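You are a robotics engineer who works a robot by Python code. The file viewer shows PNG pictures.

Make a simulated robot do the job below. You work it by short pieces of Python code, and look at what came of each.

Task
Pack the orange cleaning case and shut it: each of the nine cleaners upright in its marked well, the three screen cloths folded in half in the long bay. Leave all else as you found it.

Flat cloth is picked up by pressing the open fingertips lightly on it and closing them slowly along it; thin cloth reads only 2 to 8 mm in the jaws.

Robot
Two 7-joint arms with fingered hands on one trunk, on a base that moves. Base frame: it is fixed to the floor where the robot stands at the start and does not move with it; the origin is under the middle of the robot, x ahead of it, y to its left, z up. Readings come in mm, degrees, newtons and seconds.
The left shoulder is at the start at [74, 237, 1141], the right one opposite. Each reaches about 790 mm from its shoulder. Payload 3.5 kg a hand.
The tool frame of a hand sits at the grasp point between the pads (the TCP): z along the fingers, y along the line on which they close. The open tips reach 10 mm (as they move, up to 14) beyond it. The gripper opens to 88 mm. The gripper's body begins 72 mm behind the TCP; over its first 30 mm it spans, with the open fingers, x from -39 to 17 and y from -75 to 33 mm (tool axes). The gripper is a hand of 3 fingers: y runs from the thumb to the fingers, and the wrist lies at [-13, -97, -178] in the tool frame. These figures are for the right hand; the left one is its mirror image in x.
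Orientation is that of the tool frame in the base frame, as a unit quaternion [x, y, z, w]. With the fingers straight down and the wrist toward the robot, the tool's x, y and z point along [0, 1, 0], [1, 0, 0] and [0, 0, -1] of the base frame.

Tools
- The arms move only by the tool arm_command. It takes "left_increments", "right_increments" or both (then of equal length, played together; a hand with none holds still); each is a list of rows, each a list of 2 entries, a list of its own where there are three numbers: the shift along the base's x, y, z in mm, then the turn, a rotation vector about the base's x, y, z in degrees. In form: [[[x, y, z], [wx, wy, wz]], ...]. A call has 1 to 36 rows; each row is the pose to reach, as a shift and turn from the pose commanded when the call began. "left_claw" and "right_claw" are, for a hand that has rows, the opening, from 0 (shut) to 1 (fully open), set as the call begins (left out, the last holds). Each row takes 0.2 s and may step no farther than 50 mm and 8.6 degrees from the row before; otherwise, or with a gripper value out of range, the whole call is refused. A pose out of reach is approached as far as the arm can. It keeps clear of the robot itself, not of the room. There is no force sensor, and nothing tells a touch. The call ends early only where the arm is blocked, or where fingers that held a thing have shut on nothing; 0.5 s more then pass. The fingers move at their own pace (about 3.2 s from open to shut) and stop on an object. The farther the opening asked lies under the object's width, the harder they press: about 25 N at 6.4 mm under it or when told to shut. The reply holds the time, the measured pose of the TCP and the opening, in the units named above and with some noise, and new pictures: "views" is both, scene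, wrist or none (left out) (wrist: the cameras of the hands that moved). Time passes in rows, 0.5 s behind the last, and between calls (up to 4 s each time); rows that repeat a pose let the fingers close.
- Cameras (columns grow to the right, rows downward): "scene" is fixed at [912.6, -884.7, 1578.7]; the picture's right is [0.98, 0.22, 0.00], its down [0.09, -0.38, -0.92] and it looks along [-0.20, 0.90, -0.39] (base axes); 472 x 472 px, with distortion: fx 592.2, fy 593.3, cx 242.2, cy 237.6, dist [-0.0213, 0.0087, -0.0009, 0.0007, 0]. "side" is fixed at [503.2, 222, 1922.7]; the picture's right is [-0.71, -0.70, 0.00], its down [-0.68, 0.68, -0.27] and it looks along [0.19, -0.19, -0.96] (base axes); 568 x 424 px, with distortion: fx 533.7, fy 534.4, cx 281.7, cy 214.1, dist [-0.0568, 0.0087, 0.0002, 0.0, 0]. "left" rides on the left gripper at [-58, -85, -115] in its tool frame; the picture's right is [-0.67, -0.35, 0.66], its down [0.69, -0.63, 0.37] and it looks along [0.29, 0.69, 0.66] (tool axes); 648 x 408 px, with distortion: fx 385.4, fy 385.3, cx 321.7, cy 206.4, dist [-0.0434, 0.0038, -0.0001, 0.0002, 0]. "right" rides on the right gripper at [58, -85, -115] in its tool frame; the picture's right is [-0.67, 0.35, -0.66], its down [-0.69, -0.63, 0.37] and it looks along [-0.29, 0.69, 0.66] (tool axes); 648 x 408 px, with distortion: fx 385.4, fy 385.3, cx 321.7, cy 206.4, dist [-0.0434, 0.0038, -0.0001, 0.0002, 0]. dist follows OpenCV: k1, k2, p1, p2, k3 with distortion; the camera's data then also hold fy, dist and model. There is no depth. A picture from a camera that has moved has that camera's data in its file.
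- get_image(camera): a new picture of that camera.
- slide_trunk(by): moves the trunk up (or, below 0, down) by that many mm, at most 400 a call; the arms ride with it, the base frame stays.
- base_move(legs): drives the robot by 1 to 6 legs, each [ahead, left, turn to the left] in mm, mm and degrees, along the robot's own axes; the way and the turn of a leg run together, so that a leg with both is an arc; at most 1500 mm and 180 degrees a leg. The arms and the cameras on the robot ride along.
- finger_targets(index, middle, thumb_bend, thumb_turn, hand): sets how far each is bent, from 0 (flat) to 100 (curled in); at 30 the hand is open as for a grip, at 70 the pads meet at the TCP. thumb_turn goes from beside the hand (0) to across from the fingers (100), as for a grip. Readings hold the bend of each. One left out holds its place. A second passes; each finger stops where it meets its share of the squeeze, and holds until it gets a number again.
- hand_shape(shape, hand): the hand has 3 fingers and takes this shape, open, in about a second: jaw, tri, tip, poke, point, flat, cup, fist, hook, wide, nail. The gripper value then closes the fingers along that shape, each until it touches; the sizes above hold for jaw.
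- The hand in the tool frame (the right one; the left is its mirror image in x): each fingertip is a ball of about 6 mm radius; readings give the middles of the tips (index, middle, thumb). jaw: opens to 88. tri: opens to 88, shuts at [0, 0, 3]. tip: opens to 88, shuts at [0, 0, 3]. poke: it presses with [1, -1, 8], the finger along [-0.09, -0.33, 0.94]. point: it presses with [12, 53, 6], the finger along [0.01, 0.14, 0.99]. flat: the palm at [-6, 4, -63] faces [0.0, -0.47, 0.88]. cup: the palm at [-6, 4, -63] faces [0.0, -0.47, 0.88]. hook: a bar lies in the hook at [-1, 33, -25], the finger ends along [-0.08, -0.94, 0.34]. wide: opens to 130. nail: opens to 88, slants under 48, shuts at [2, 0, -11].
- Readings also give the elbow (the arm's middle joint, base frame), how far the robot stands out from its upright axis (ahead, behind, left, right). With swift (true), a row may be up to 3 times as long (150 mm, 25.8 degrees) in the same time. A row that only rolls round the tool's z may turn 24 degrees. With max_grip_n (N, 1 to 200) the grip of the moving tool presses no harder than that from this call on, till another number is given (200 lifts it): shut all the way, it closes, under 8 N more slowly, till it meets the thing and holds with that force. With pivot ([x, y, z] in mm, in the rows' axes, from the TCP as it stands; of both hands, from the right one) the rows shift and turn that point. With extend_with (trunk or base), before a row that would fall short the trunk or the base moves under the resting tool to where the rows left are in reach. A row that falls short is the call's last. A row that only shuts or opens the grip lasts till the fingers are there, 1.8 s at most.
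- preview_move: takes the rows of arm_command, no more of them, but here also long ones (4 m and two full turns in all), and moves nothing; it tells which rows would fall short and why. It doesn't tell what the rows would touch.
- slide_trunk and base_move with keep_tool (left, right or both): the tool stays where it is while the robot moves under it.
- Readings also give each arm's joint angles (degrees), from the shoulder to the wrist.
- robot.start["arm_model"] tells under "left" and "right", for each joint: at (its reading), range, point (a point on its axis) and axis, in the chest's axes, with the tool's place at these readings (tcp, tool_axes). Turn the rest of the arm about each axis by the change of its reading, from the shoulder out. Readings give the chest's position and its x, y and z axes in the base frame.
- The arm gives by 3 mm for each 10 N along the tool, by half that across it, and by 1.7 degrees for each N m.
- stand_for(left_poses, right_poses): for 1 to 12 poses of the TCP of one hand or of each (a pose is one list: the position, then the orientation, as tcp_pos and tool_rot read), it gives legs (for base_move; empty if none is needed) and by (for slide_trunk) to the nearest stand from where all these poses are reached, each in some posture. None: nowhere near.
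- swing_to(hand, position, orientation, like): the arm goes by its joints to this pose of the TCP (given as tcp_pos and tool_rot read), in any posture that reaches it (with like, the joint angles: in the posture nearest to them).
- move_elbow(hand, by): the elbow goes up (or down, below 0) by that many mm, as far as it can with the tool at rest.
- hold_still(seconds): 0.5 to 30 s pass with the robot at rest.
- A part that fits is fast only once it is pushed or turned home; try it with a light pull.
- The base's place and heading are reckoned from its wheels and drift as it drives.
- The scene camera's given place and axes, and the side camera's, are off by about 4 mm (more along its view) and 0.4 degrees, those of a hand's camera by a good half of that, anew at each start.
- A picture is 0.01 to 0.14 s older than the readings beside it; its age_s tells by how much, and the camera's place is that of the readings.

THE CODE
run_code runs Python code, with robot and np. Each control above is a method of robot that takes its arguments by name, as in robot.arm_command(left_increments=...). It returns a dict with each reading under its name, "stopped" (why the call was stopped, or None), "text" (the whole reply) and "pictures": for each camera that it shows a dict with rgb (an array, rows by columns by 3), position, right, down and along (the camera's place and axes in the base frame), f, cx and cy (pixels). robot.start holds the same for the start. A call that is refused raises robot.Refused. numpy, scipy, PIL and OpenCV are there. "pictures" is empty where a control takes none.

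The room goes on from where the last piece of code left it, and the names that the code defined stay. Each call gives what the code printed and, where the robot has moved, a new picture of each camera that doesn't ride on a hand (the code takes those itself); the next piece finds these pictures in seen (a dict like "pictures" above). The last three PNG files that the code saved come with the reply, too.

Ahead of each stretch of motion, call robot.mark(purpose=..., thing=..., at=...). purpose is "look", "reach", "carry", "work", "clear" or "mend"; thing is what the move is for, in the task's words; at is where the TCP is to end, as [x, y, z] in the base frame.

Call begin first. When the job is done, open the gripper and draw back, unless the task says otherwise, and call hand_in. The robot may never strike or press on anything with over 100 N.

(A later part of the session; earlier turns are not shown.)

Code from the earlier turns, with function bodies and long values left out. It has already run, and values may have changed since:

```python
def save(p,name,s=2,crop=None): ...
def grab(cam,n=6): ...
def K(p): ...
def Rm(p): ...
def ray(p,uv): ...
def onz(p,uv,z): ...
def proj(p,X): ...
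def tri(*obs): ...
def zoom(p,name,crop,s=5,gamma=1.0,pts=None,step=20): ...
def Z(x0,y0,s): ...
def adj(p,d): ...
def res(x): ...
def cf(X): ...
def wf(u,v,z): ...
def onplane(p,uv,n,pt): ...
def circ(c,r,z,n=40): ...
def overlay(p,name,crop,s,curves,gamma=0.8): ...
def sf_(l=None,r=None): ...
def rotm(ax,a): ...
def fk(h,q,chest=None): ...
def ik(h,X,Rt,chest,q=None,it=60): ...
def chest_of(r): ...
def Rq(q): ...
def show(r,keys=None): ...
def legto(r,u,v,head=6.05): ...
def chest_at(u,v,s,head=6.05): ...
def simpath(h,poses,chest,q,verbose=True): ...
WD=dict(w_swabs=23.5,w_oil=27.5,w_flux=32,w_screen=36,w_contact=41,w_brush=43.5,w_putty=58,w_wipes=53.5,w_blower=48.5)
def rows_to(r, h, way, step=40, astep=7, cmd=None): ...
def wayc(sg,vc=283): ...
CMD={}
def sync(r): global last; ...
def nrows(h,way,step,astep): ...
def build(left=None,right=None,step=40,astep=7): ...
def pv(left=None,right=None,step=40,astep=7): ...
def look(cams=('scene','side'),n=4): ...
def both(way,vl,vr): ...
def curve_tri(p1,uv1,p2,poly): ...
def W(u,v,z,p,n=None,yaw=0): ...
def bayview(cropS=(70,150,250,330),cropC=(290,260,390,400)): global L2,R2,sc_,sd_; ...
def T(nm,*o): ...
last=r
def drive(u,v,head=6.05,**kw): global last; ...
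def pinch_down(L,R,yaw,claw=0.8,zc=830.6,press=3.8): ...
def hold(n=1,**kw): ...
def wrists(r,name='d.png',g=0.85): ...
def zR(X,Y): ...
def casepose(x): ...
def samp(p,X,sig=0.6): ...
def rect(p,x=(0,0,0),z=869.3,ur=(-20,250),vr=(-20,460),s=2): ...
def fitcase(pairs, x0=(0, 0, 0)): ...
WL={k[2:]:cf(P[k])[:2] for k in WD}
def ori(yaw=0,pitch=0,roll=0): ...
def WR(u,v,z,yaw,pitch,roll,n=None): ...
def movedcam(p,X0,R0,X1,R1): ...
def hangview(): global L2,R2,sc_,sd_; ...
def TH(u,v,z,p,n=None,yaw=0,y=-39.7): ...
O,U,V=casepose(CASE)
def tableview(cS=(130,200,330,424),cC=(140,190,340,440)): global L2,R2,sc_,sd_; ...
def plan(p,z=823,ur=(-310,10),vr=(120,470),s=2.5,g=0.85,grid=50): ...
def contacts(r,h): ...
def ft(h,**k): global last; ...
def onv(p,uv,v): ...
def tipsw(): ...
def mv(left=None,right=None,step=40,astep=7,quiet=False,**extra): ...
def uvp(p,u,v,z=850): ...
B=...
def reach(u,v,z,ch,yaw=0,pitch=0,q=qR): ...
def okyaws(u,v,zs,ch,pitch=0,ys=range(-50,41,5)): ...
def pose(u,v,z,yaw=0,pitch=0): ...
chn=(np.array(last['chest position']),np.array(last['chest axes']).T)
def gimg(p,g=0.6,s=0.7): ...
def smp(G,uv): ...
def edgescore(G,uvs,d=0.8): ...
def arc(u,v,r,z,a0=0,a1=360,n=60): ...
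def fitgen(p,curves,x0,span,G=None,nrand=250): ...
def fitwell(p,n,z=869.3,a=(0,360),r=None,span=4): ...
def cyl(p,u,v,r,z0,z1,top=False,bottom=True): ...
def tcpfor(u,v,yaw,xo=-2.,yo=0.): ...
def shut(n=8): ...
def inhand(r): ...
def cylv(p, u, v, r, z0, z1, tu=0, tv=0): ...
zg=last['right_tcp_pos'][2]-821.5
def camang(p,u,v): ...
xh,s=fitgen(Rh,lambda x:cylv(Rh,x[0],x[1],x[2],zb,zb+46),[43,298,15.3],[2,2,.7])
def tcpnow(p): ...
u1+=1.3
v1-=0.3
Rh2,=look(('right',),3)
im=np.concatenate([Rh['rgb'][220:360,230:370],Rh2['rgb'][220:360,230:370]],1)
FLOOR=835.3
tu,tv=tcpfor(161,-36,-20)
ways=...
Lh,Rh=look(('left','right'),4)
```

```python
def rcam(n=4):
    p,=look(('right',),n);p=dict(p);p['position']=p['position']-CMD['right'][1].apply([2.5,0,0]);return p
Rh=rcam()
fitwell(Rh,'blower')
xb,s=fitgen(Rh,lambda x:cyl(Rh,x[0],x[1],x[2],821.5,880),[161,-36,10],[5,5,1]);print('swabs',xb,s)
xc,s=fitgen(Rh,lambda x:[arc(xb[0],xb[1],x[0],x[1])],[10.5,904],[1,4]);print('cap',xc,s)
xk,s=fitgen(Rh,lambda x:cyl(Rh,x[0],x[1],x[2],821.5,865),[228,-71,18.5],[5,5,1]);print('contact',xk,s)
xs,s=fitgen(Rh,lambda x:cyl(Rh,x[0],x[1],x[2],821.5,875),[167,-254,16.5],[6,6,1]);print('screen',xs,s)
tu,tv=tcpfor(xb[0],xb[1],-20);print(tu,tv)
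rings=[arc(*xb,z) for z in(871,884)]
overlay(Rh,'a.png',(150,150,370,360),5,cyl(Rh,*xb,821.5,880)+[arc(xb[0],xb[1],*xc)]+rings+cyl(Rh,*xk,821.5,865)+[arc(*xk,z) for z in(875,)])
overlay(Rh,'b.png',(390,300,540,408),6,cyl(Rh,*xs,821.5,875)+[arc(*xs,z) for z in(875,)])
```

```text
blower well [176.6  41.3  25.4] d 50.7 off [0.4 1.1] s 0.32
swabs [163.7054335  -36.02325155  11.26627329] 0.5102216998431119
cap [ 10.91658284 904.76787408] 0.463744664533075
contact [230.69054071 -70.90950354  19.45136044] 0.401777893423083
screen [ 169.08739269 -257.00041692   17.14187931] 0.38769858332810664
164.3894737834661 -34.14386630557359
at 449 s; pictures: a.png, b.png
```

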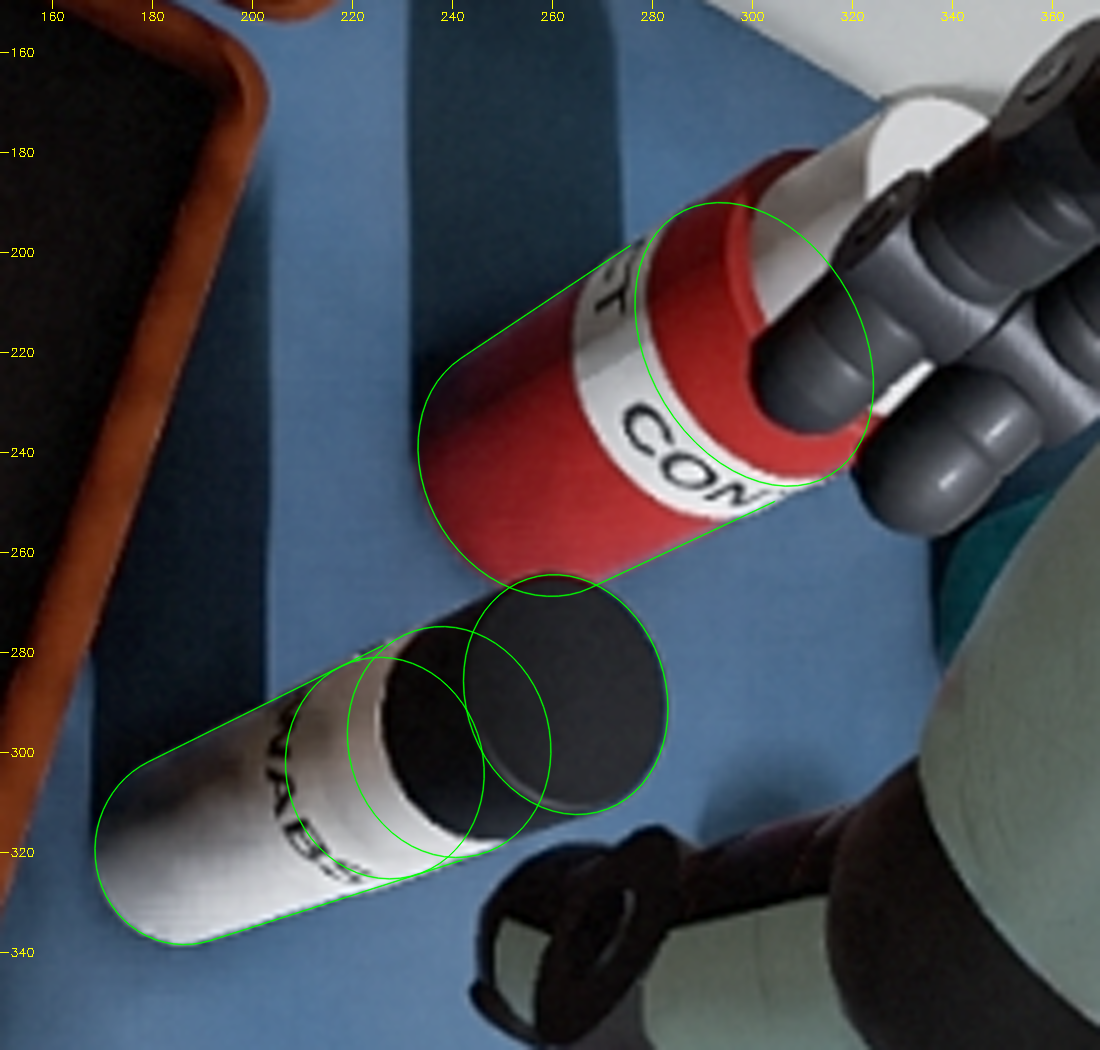

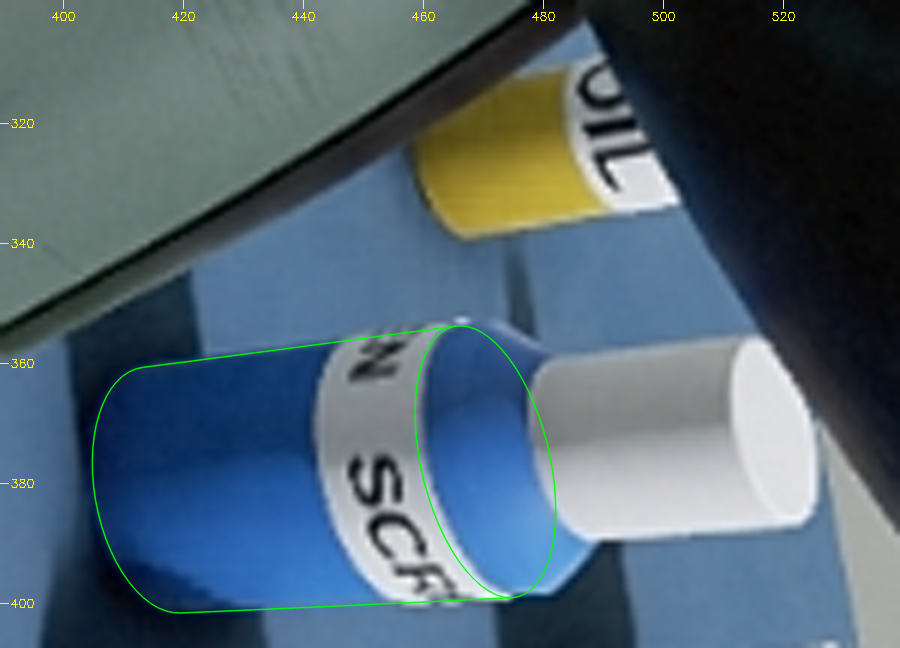

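```python
yaw=-20
tu,tv=tcpfor(163,-36,yaw,-1.5)
robot.mark(purpose="reach",thing="swabs",at=[float(x) for x in wf(tu,tv,879)])
r=mv(None,[W(tu,tv,912,0,n=1,yaw=yaw),W(tu,tv,879,0,n=2,yaw=yaw)])
r=shut()
print(r['right_bend'],inhand(r));tipsw()
Rg=rcam();zoom(Rg,'a.png',(150,150,450,400),3.5,0.8)
```

```text
right t 449.9 at [163.1 -34.1 878.5] err [-0.4  0.5 -0.5] rot [ 0.2 -0.  -0.2] w 41.3 tips [[4.6, 26.9, 3.8], [-9.6, 27.6, 2.8], [-0.7, -27.9, 3.0]] q [ 112.   53. -115.   56. -102.   53. -137.]
right t 451.8 at [163.1 -34.  878.7] err [-0.4  0.6 -0.3] rot [ 0.2 -0.  -0.2] w 14.4 tips [[5.7, 10.7, 4.7], [-8.6, 12.3, 3.1], [0.7, -15.7, 2.6]] q [ 112.   53. -115.   56. -102.   53. -138.]
[65.0, 64.0, 61.0, 100.0] (array([-2.88743515, -1.34707668]), np.float64(8.794461765402671))
left [[-122.2, 504.0, 1007.3], [-109.4, 511.7, 1006.8], [-155.6, 564.2, 1007.3]]
right [[175.1, -32.3, 874.0], [171.7, -46.3, 875.6], [148.6, -27.9, 876.1]]
at 452 s; pictures: scene, side, a.png
```

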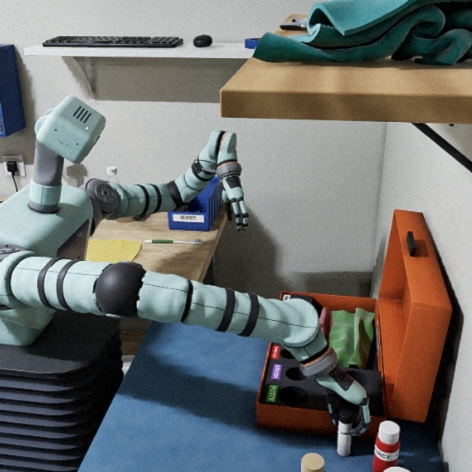

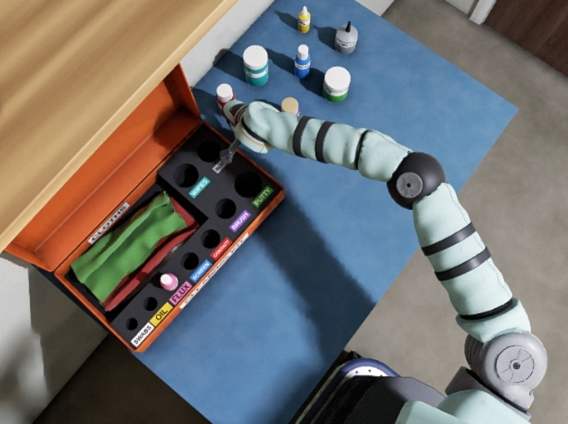

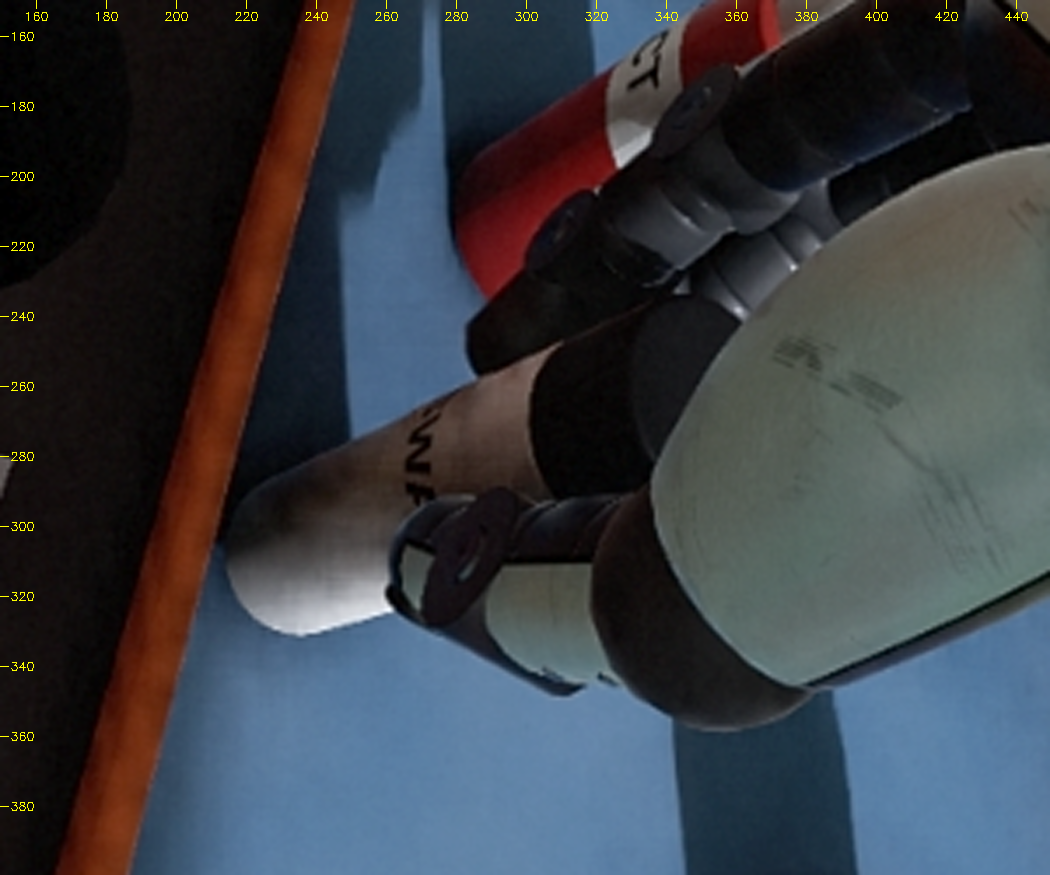

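```python
def tool_xy(u,v):
    t=tcpnow_(); a=np.radians(curyaw()); d=np.array([u-t[0],v-t[1]])
    return np.array([-d[0]*np.sin(a)+d[1]*np.cos(a),d[0]*np.cos(a)+d[1]*np.sin(a)])
def curyaw():
    y=CMD['right'][1].apply([0,1,0]);return np.degrees(np.arctan2(y@V,y@U))
def tcpnow_(): return cf(last['right_tcp_pos'])
c,rr=inhand(last);zg=last['right_tcp_pos'][2]-821.5
xg,s=fitgen(Rg,lambda x:cylv(Rg,x[0],x[1],x[2],821.5,860),[162,-36,11],[3,3,.7]);print('cam',xg,s,'tool',tool_xy(*xg[:2]),'tips',c,zg)
c=(c+tool_xy(*xg[:2]))/2
yw=10;tu,tv=tcpfor(*WL['swabs'],yw,c[0],c[1])
robot.mark(purpose="carry",thing="swabs",at=[float(x) for x in wf(tu,tv,FLOOR+zg)])
u0,v0,_=cf(CMD['right'][0])
r=mv(None,[W(u0,v0,910,0,n=1,yaw=-20),W(u0-1,v0+1,946,0,n=1,yaw=-20),W(148,10,964,0,yaw=-17),W(105,280,964,0,yaw=0),W(62,380,955,0,yaw=8),W(tu,tv,945,0,yaw=yw),W(tu,tv,869.3+7+zg,0,n=1,yaw=yw)])
def align(n,rb,rw=None,hside=None,show=True,span=2.5):
    global Rh,xh,xw
    Rh=rcam();t=cf(Rh['position']-CMD['right'][1].apply([55.5,-85,-115]));zb=t[2]-zg
    hside=hside or min(zg-8,40)
    a=camang(Rh,*WL[n]);rw=rw or WD['w_'+n]/2+.4
    cc,_=inhand(last);an=np.radians(curyaw());top=t[:2]+[cc[1]*np.cos(an)-cc[0]*np.sin(an),cc[1]*np.sin(an)+cc[0]*np.cos(an)]
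    xh,s1=fitgen(Rh,lambda x:cylv(Rh,x[0],x[1],x[2],zb,zb+hside),[*top,rb],[span,span,.5])
    G=gimg(Rh,0.4)
    # the well's rim: only the part clear of the bottle
    xw,s2=fitgen(Rh,lambda x:[arc(x[0],x[1],rw,869.3,a-65,a+55)],WL[n],[1.5,1.5],G=G)
    print('tcp',t,'cmd',cf(CMD['right'][0]),'bottom z',round(zb,1));print('by tips',top.round(1),'cam bottom',xh.round(1),round(s1,2),'| well',xw.round(1),round(s2,2),'nominal',WL[n],'| well-bottom',(xw-xh[:2]).round(1))
    if show: overlay(Rh,'a.png',(150,200,370,408),5,cylv(Rh,*xh,zb,zb+hside)+[arc(*xw,rw,869.3,a-65,a+55)],0.5)
    return xw-xh[:2]
d=align('swabs',11)
wo=fitwell(Rh,'oil')
zoom(Rh,'b.png',(150,200,370,408),5,0.5)
```

```text
cam [161.89755916 -37.44482719  11.2752194 ] 0.4254216633560931 tool [-3.64833768  0.04827551] tips [-2.88743515 -1.34707668] 57.200000000000045
right t 456.2 at [ 42.8 406.3 934. ] err [-0.8  0.5  0.5] rot [0.3 0.4 0. ] w 14.0 tips [[5.1, 11.0, 4.7], [-8.6, 12.3, 3.1], [0.7, -15.7, 2.6]] q [ 128.   13. -108.   53. -102.   64. -133.]
tcp [ 43.4 405.5 934.5] cmd [ 43.6 405.8 933.5] bottom z 877.3
by tips [ 42.6 402.3] cam bottom [ 42.6 402.6  11.3] 0.79 | well [ 43.4 401.9] 0.64 nominal [ 43.5 402.5] | well-bottom [ 0.8 -0.8]
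oil well [ 43.5 349.3  14.3] d 28.5 off [-0.1 -1.2] s 0.394
at 456 s; pictures: scene, side, a.png, b.png
```

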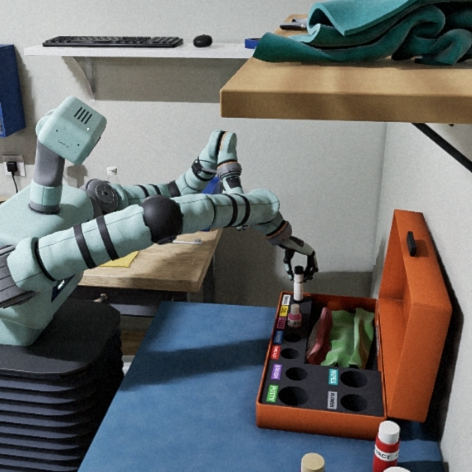

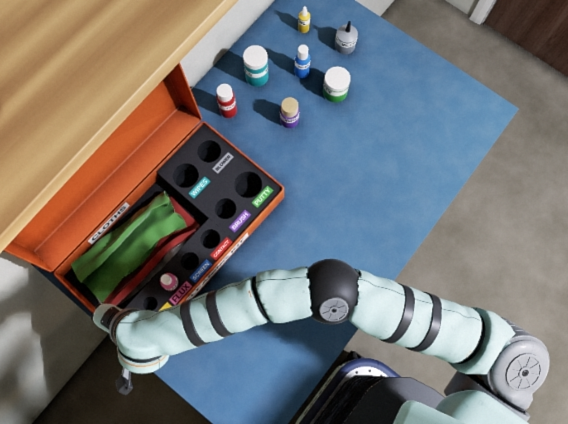

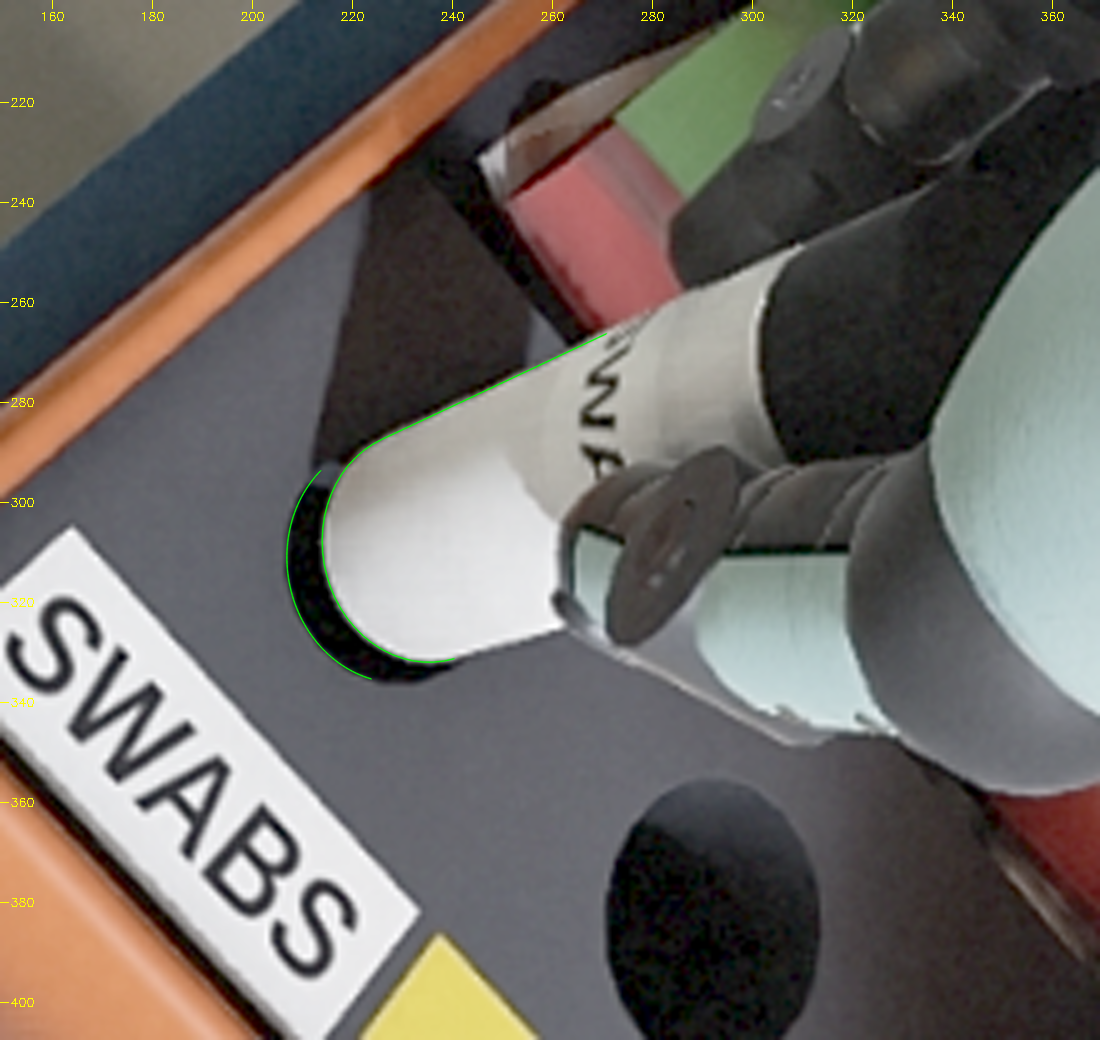

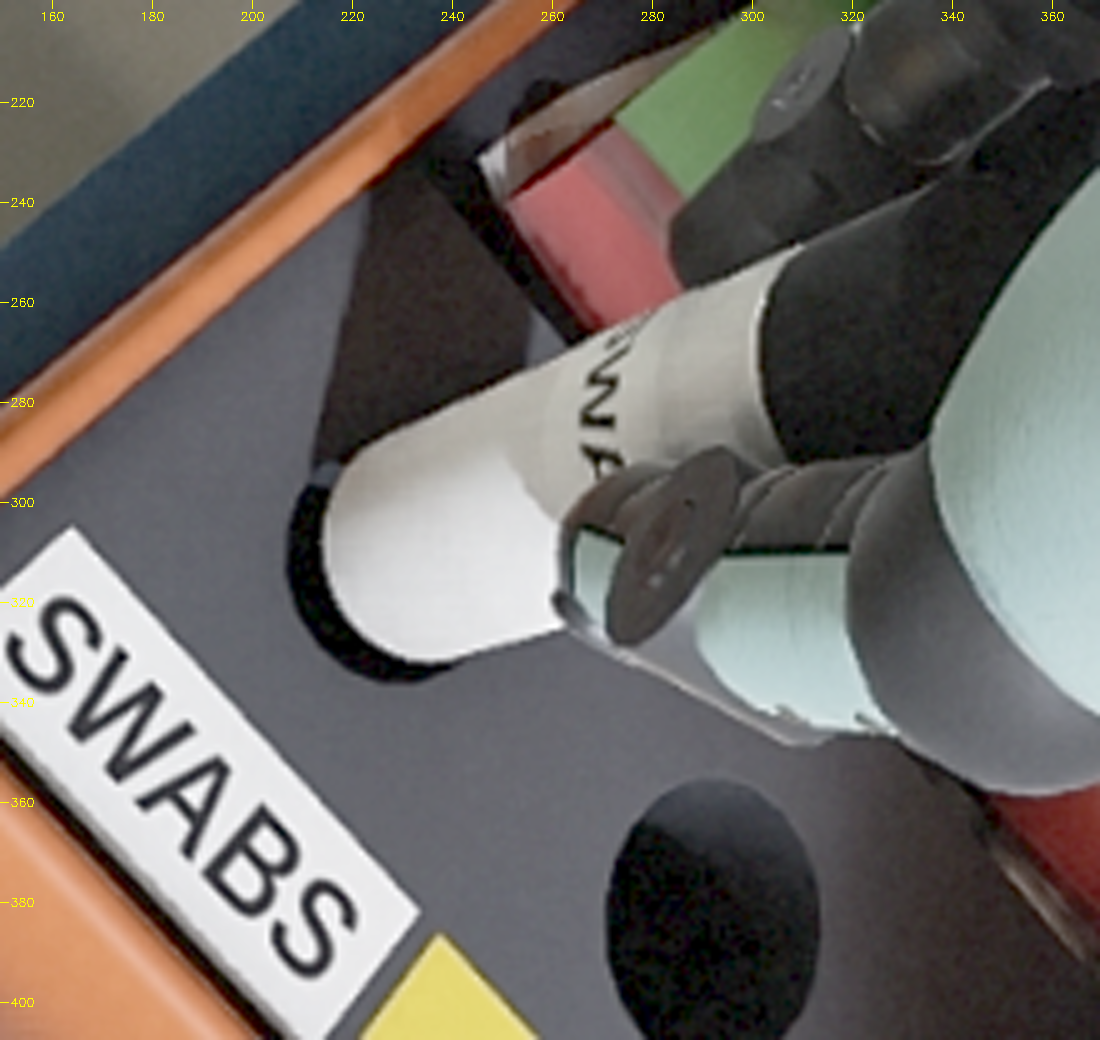

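```python
def insert(d,extra=1.5):
    global u1,v1
    yw=curyaw();u1,v1,z1=cf(CMD['right'][0]);u1+=d[0];v1+=d[1]
    r=mv(None,[W(u1,v1,z1-3,0,n=1,yaw=yw),W(u1,v1,z1-12,0,n=2,yaw=yw),W(u1,v1,FLOOR+zg+4,0,n=2,yaw=yw),W(u1,v1,FLOOR+zg-extra,0,n=1,yaw=yw)])
    p=rcam(3);print('settled',cf(p['position']-CMD['right'][1].apply([55.5,-85,-115])),'floor at tcp',round(FLOOR+zg,1))
    im=np.concatenate([Rh['rgb'][190:390,170:390],p['rgb'][190:390,170:390]],1);save(((im/255.)**0.6*255).astype(np.uint8),'a.png',3)
insert([0.8,-0.9])
```

```text
right t 458.0 at [ 44.1 404.5 892.1] err [-0.2 -0.5  1.1] rot [-0.2  0.3  0. ] w 14.0 tips [[5.1, 11.0, 4.7], [-9.0, 12.4, 3.2], [0.8, -16.3, 3.3]] q [ 124.   11. -110.   54. -104.   61. -129.]
settled [ 44.4 404.6 892.2] floor at tcp 892.5
at 458 s; pictures: scene, side, a.png
```

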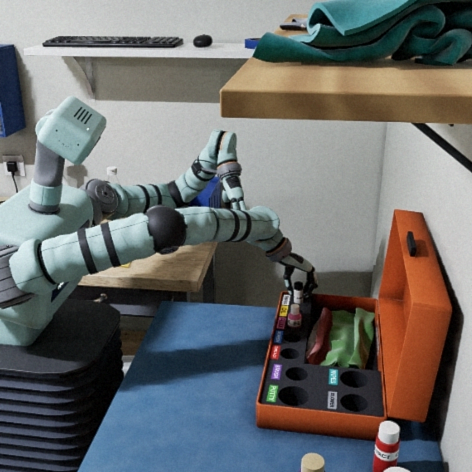

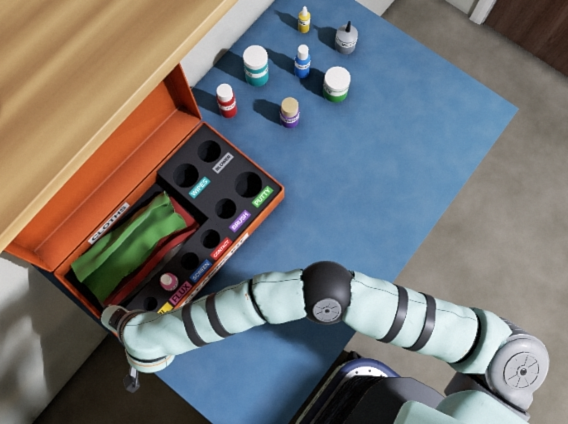

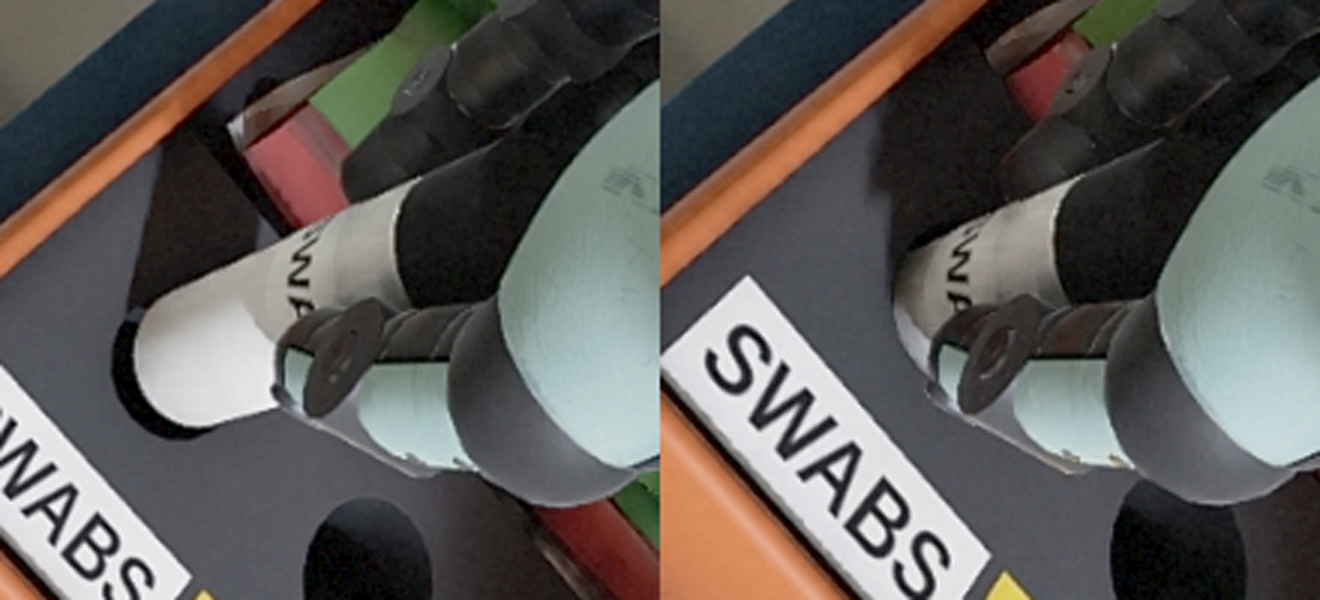

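```python
sc_,sd_=look(('scene','side'),4)
zoom(sd_,'a.png',(260,300,480,424),5,0.5);zoom(sc_,'b.png',(0,220,200,472),4,0.5)
print('table edge side',[cf(onz(sd_,uv,821.5)).tolist() for uv in [(517,106),(440,222),(305,410)]])
print(last['stands out'],cf([*last['robot x, y, heading'][:2],0]))
```

```text
table edge side [[-260.1, -515.0, 821.5], [-289.4, -175.8, 821.5], [-318.6, 302.3, 821.5]]
[700.0, 250.0, 570.0, 310.0] [-605.5  259.5    0. ]
at 458 s; pictures: a.png, b.png
```

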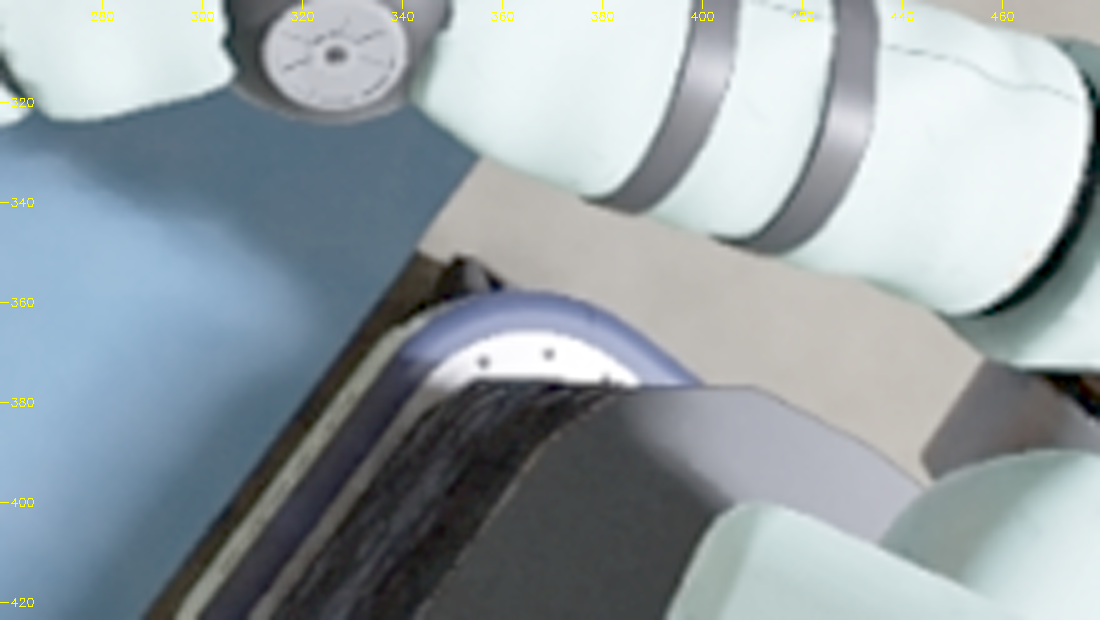

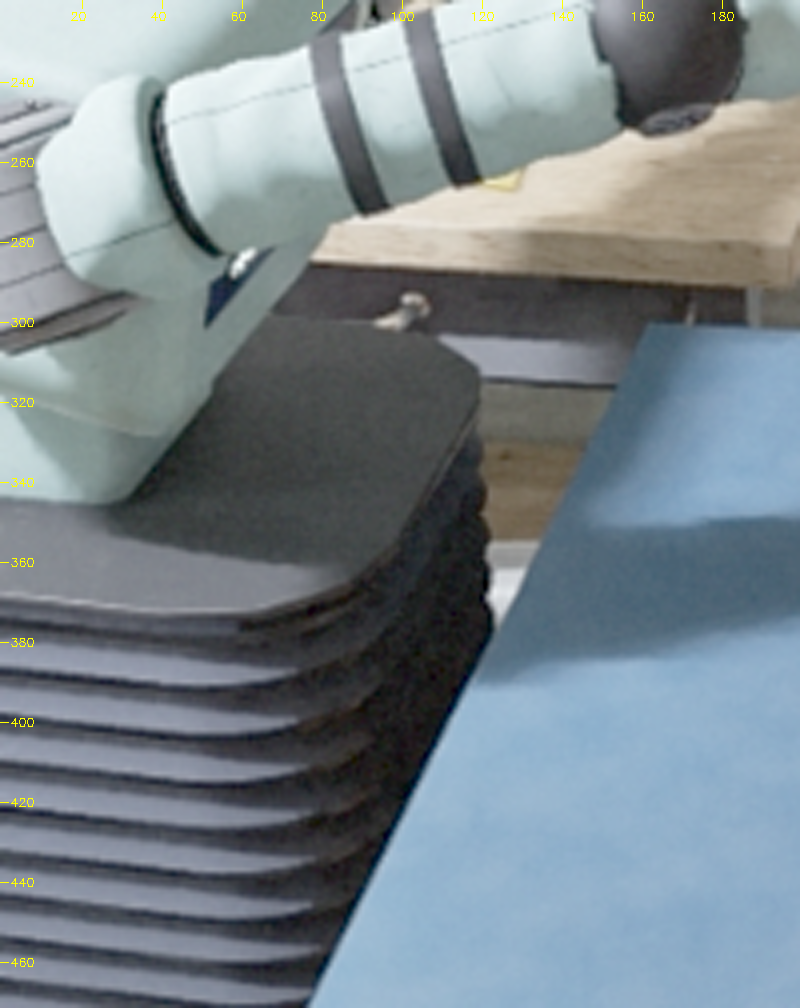

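```python
print('bellows front',[(z,cf(onz(sd_,(355,405),z)).tolist()[0],cf(onz(sc_,(105,345),z)).tolist()[0]) for z in (700,750,800,850)])
B.update(contact=(230,-71,38,912),screen=(168.5,-256,33.5,914),oil=(241,-348,25,904),wipes=(240,-179,50.5,906),blower=(137,-377,46,913))
def edge(v): return -316+(260-v)*0.06
for vb,s in [(30,-150),(0,-150),(0,-110),(-30,-150)]:
    stand=(edge(vb)-263,vb,s);ch=chest_at(*stand)
    print('stand',stand)
    for n in ['contact','wipes','screen','blower','oil']:
        b=B[n]
        print(f'{n:8s} pick',okyaws(b[0],b[1],(878,935),ch,ys=range(-40,11,10)),'  || well',okyaws(*WL[n],(890,950),ch,ys=range(-10,41,10)))
```

```text
bellows front [(700, -404.3, -460.4), (750, -396.9, -427.4), (800, -389.6, -394.5), (850, -382.3, -361.6)]
stand (-565.2, 30, -150)
contact  pick -30:20/-149 -20:33/-150 -10:39/-156 0:41/-165   || well -10:60/-122 0:65/-126 10:68/-132 20:71/-139 30:72/-149 40:71/-161
wipes    pick -40:22/-147 -30:34/-149 -20:39/-155 -10:42/-164   || well 10:26/-168
screen   pick -40:70/-127 -30:72/-134 -20:74/-142 -10:74/-153 0:73/-166   || well -10:31/-135 0:42/-136 10:48/-140 20:52/-146 30:54/-155 40:54/-166
blower   pick -40:74/-135 -30:76/-144 -20:76/-155   || well -10:46/-143 0:49/-150 10:51/-159
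oil      pick    || well 
stand (-563.4, 0, -150)
contact  pick -20:25/-152 -10:34/-156 0:37/-165   || well -10:49/-126 0:56/-129 10:60/-134 20:63/-142 30:65/-151 40:64/-163
wipes    pick -30:32/-147 -20:39/-153 -10:42/-161   || well 
screen   pick -40:70/-124 -30:73/-130 -20:75/-139 -10:76/-149 0:75/-161   || well 10:32/-147 20:39/-152 30:43/-160
blower   pick -40:78/-131 -30:79/-140 -20:79/-150 -10:78/-162   || well -10:37/-146 0:42/-151 10:45/-160
oil      pick -40:23/-157 -30:30/-162   || well 
stand (-563.4, 0, -110)
contact  pick -10:23/-159 0:28/-167   || well -10:48/-123 0:54/-126 10:59/-131 20:62/-139 30:63/-149 40:63/-161
wipes    pick -30:20/-151 -20:31/-153 -10:35/-162   || well 
screen   pick -40:67/-120 -30:70/-126 -20:72/-135 -10:73/-145 0:72/-158   || well 10:30/-145 20:37/-150 30:40/-159
blower   pick -40:75/-126 -30:77/-134 -20:77/-145 -10:77/-158   || well -10:31/-145 0:38/-151 10:41/-159
oil      pick    || well 
stand (-561.6, -30, -150)
contact  pick -10:24/-159 0:30/-166   || well -10:34/-134 0:44/-134 10:50/-139 20:54/-145 30:56/-154 40:56/-165
wipes    pick -30:29/-147 -20:37/-151 -10:41/-159   || well 
screen   pick -40:70/-122 -30:73/-128 -20:76/-135 -10:77/-145 0:76/-156   || well 
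blower   pick -40:80/-127 -30:82/-135 -20:82/-145 -10:82/-157   || well -10:20/-154 0:32/-155 10:36/-162
oil      pick -40:30/-151 -30:36/-156 -20:39/-165   || well
at 458 s; pictures: none, as the robot has not moved
```

```python
Lw=[W(-145,600,1020,0,yaw=-45),W(-150,680,1035,0,yaw=-35)]
Rw=[W(u1,v1,950,0,yaw=10),W(40,150,1030,0,yaw=-8)]
pv(Lw,Rw)
simpath('left',[w[:2] for w in Lw],chn,np.array(last['left_joint angles']))
simpath('right',[w[:2] for w in Rw],chn,np.array(last['right_joint angles']))
print(legto(last,-564,0))
```

```text
every row is in reach
left [-145.  600. 1020.] err 0.0 [  45.   72.   11.  110.  137. -119.   32.] elbow [-394.  771. 1003.]
left [-150.  680. 1035.] err 0.0 [  37.   77.   22.  102.  137. -122.   30.] elbow [-426.  785. 1014.]
right [ 44.4 404.9 950. ] err 0.0 [ 128.   12. -107.   50. -100.   66. -136.] elbow [-217.  147. 1169.]
right [  40.  150. 1030.] err 0.0 [ 141.   53. -118.   89. -105.   70. -126.] elbow [-254.  -51. 1264.]
[27.908746901543804, -261.34181823390827, -0.25]
at 458 s; pictures: scene, side
```

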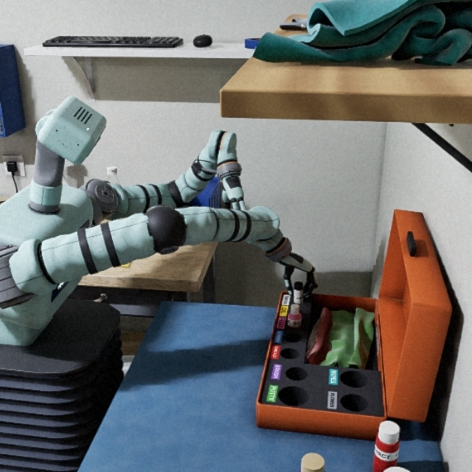

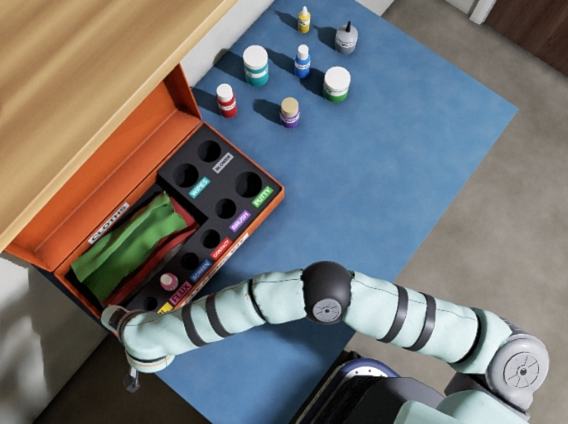

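```python
def release(w,ztop,nwait=3,dx=1.5):
    yw=curyaw();cc,_=inhand(last);uu,vv,_=cf(CMD['right'][0]);a=np.radians(yw)
    # centre the open fingers on the bottle while rising
    du,dv=cc[1]*np.cos(a),cc[1]*np.sin(a);z=last['right_tcp_pos'][2]
    return [W(uu+du,vv+dv,z,0,n=nwait,yaw=yw),W(uu+du,vv+dv,z+18,0,n=1,yaw=yw),W(uu+du,vv+dv,ztop,0,yaw=yw)]
robot.mark(purpose="clear",thing="swabs",at=[float(x) for x in wf(u1,v1,945)])
r=mv(None,release(54,945),right_claw=54/88)
robot.mark(purpose="reach",thing="screen cleaner",at=[float(x) for x in wf(168,-254,945)])
r=mv([W(-145,600,1020,0,n=3,yaw=-45),W(-150,680,1035,0,n=4,yaw=-35)],[W(44,310,1000,0,n=3,yaw=4),W(40,150,1035,0,n=4,yaw=-8)])
r=drive(-564,0)
r=robot.slide_trunk(by=-80);sync(r);print(r['text'])
```

```text
right t 460.7 at [ 42.1 404.7 945.6] err [-0.6  0.   0.6] rot [-0.2  0.3  0. ] w 55.8 tips [[5.5, 32.3, 4.2], [-8.5, 33.3, 2.6], [-0.6, -34.2, 3.4]] q [ 129.   13. -108.   53. -101.   65. -135.]
left t 463.2 at [-151.4  679.8 1035. ] err [-1.3 -0.2  0. ] rot [ 0.  -0.3 -0.2] w 54.6 tips [[-5.3, 41.5, 2.8], [9.6, 42.5, 3.3], [1.5, -27.0, 2.5]] q [  37.   77.   23.  103.  138. -122.   31.]
right t 463.2 at [  39.2  149.6 1035.3] err [-0.8 -0.4  0.3] rot [ 0.1  0.1 -0.1] w 55.8 tips [[5.5, 32.3, 4.2], [-8.5, 33.3, 2.6], [-0.6, -34.2, 3.4]] q [ 142.   54. -118.   89. -104.   70. -127.]
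stopped None base [-559.9   -4.7    0. ] 5.9 L [-108.9  415.8 1035.6] R [  78.5 -115.4 1035. ]
clock: 467.1
left_tcp_pos: [608.6, 383.8, 957.7]
left_tool_rot: [0.875, 0.485, 0.003, 0.002]
left_gripper_width: 54.6
left_shape: fingers
left_bend: [37.0, 37.0, 50.0, 100.0]
left_fingertips: [[-5.3, 41.5, 2.8], [9.6, 42.5, 3.3], [1.5, -27.0, 2.5]]
left_joint angles: [10.0, 92.1, 49.1, 106.3, 144.3, -105.5, 21.7]
left_elbow: [297.0, 491.0, 973.0]
right_tcp_pos: [825.8, -135.9, 958.2]
right_tool_rot: [0.737, 0.676, 0.001, 0.0]
right_gripper_width: 55.8
right_shape: jaw
right_bend: [45.0, 45.0, 45.0, 99.0]
right_fingertips: [[5.5, 32.3, 4.2], [-8.5, 33.3, 2.6], [-0.6, -34.2, 3.4]]
right_joint angles: [148.6, 63.3, -106.0, 99.0, -116.3, 85.4, -128.4]
right_elbow: [575.0, -387.0, 1153.0]
trunk travel left (down, up): [-65.0, 390.0]
robot x, y, heading: [184.7, -62.3, 5.9]
stands out: [690.0, 250.0, 600.0, 430.0]
chest position: [273.7, -52.7, 965.5]
chest axes: [[0.916, 0.0915, -0.3905], [-0.0998, 0.995, -0.0009], [0.3885, 0.0398, 0.9206]]
at 467 s; pictures: scene, side
```

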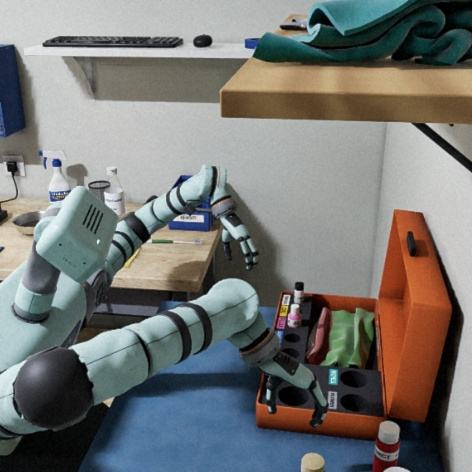

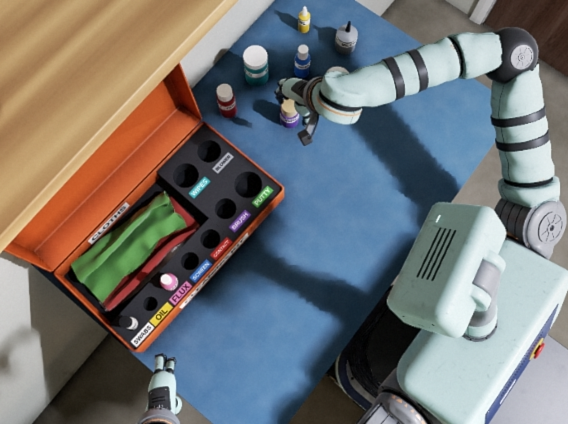

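```python
Rh=rcam();Lh,=look(('left',),4)
zoom(Rh,'a.png',(0,0,648,408),1.8,0.7);zoom(Lh,'b.png',(0,0,648,408),1.8,0.7)
for n in WL:
    print(n,proj(Rh,wf(*WL[n],869.3)).round(0),proj(Lh,wf(*WL[n],869.3)).round(0))
```

```text
swabs [[7.56160170e+08 3.76836629e+08]] [[282. 243.]]
oil [[-1.4472365e+08 -6.7890183e+07]] [[304. 186.]]
flux [[-380592. -164107.]] [[326. 130.]]
screen [[-12859.  -4840.]] [[347.  74.]]
contact [[-1349.  -322.]] [[368.  20.]]
brush [[-354.   16.]] [[374. -28.]]
putty [[-139.  146.]] [[395. -79.]]
wipes [[-70. -76.]] [[304.   3.]]
blower [[56. 25.]] [[324. -43.]]
at 467 s; pictures: a.png, b.png
```

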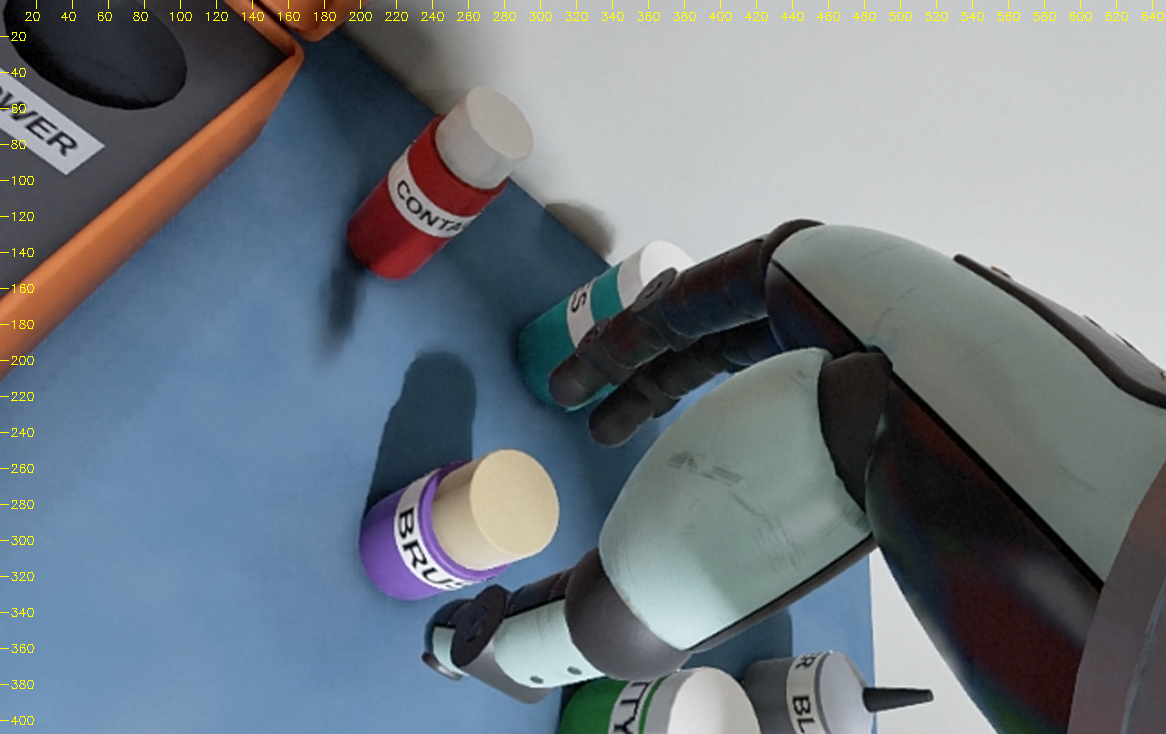

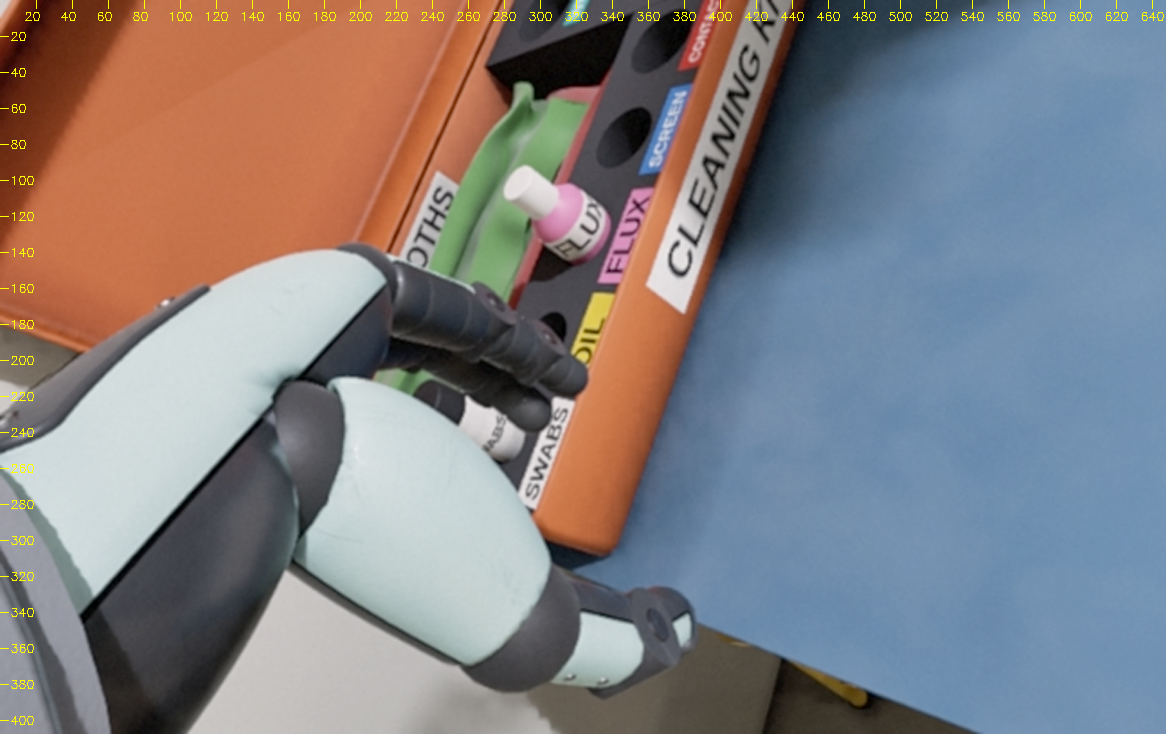

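```python
a=camang(Rh,*WL['blower'])
wb=fitwell(Rh,'blower',a=(150,330),r=24.7)
[fitwell(Lh,n) for n in('screen','contact')]
xk,s=fitgen(Rh,lambda x:cyl(Rh,x[0],x[1],x[2],821.5,875),[230,-71,19],[6,6,1]);print('contact',xk,s)
xb,s=fitgen(Rh,lambda x:cyl(Rh,x[0],x[1],x[2],821.5,855),[109,-144,20],[6,6,1]);print('brush',xb,s)
xc,s=fitgen(Rh,lambda x:[arc(xb[0],xb[1],x[0],x[1])],[17,895],[2,4]);print('top',xc,s)
overlay(Rh,'a.png',(180,230,330,350),7,cyl(Rh,*xb,821.5,855)+[arc(xb[0],xb[1],*xc)]+[arc(*xb,z,90,250) for z in(860,865,870)])
overlay(Rh,'b.png',(0,0,320,170),3.5,cyl(Rh,*xk,821.5,875)+[arc(*wb,869.3)]+[arc(*xk,z,90,250) for z in(880,885,890)])
```

```text
blower well [176.6  40.4  24.7] d 49.4 off [0.4 0.2] s 0.53
screen well [ 44.6 239.   17.8] d 35.5 off [0.7 1.6] s 0.432
contact well [ 44.5 179.1  19.7] d 39.3 off [0.6 2.1] s 0.442
contact [230.63921959 -70.95709126  19.39779342] 0.40454067833405927
brush [ 110.99907147 -145.08006474   21.38470053] 0.46685747633144964
top [ 17.97967355 893.14320573] 0.4878915409535395
at 467 s; pictures: a.png, b.png
```

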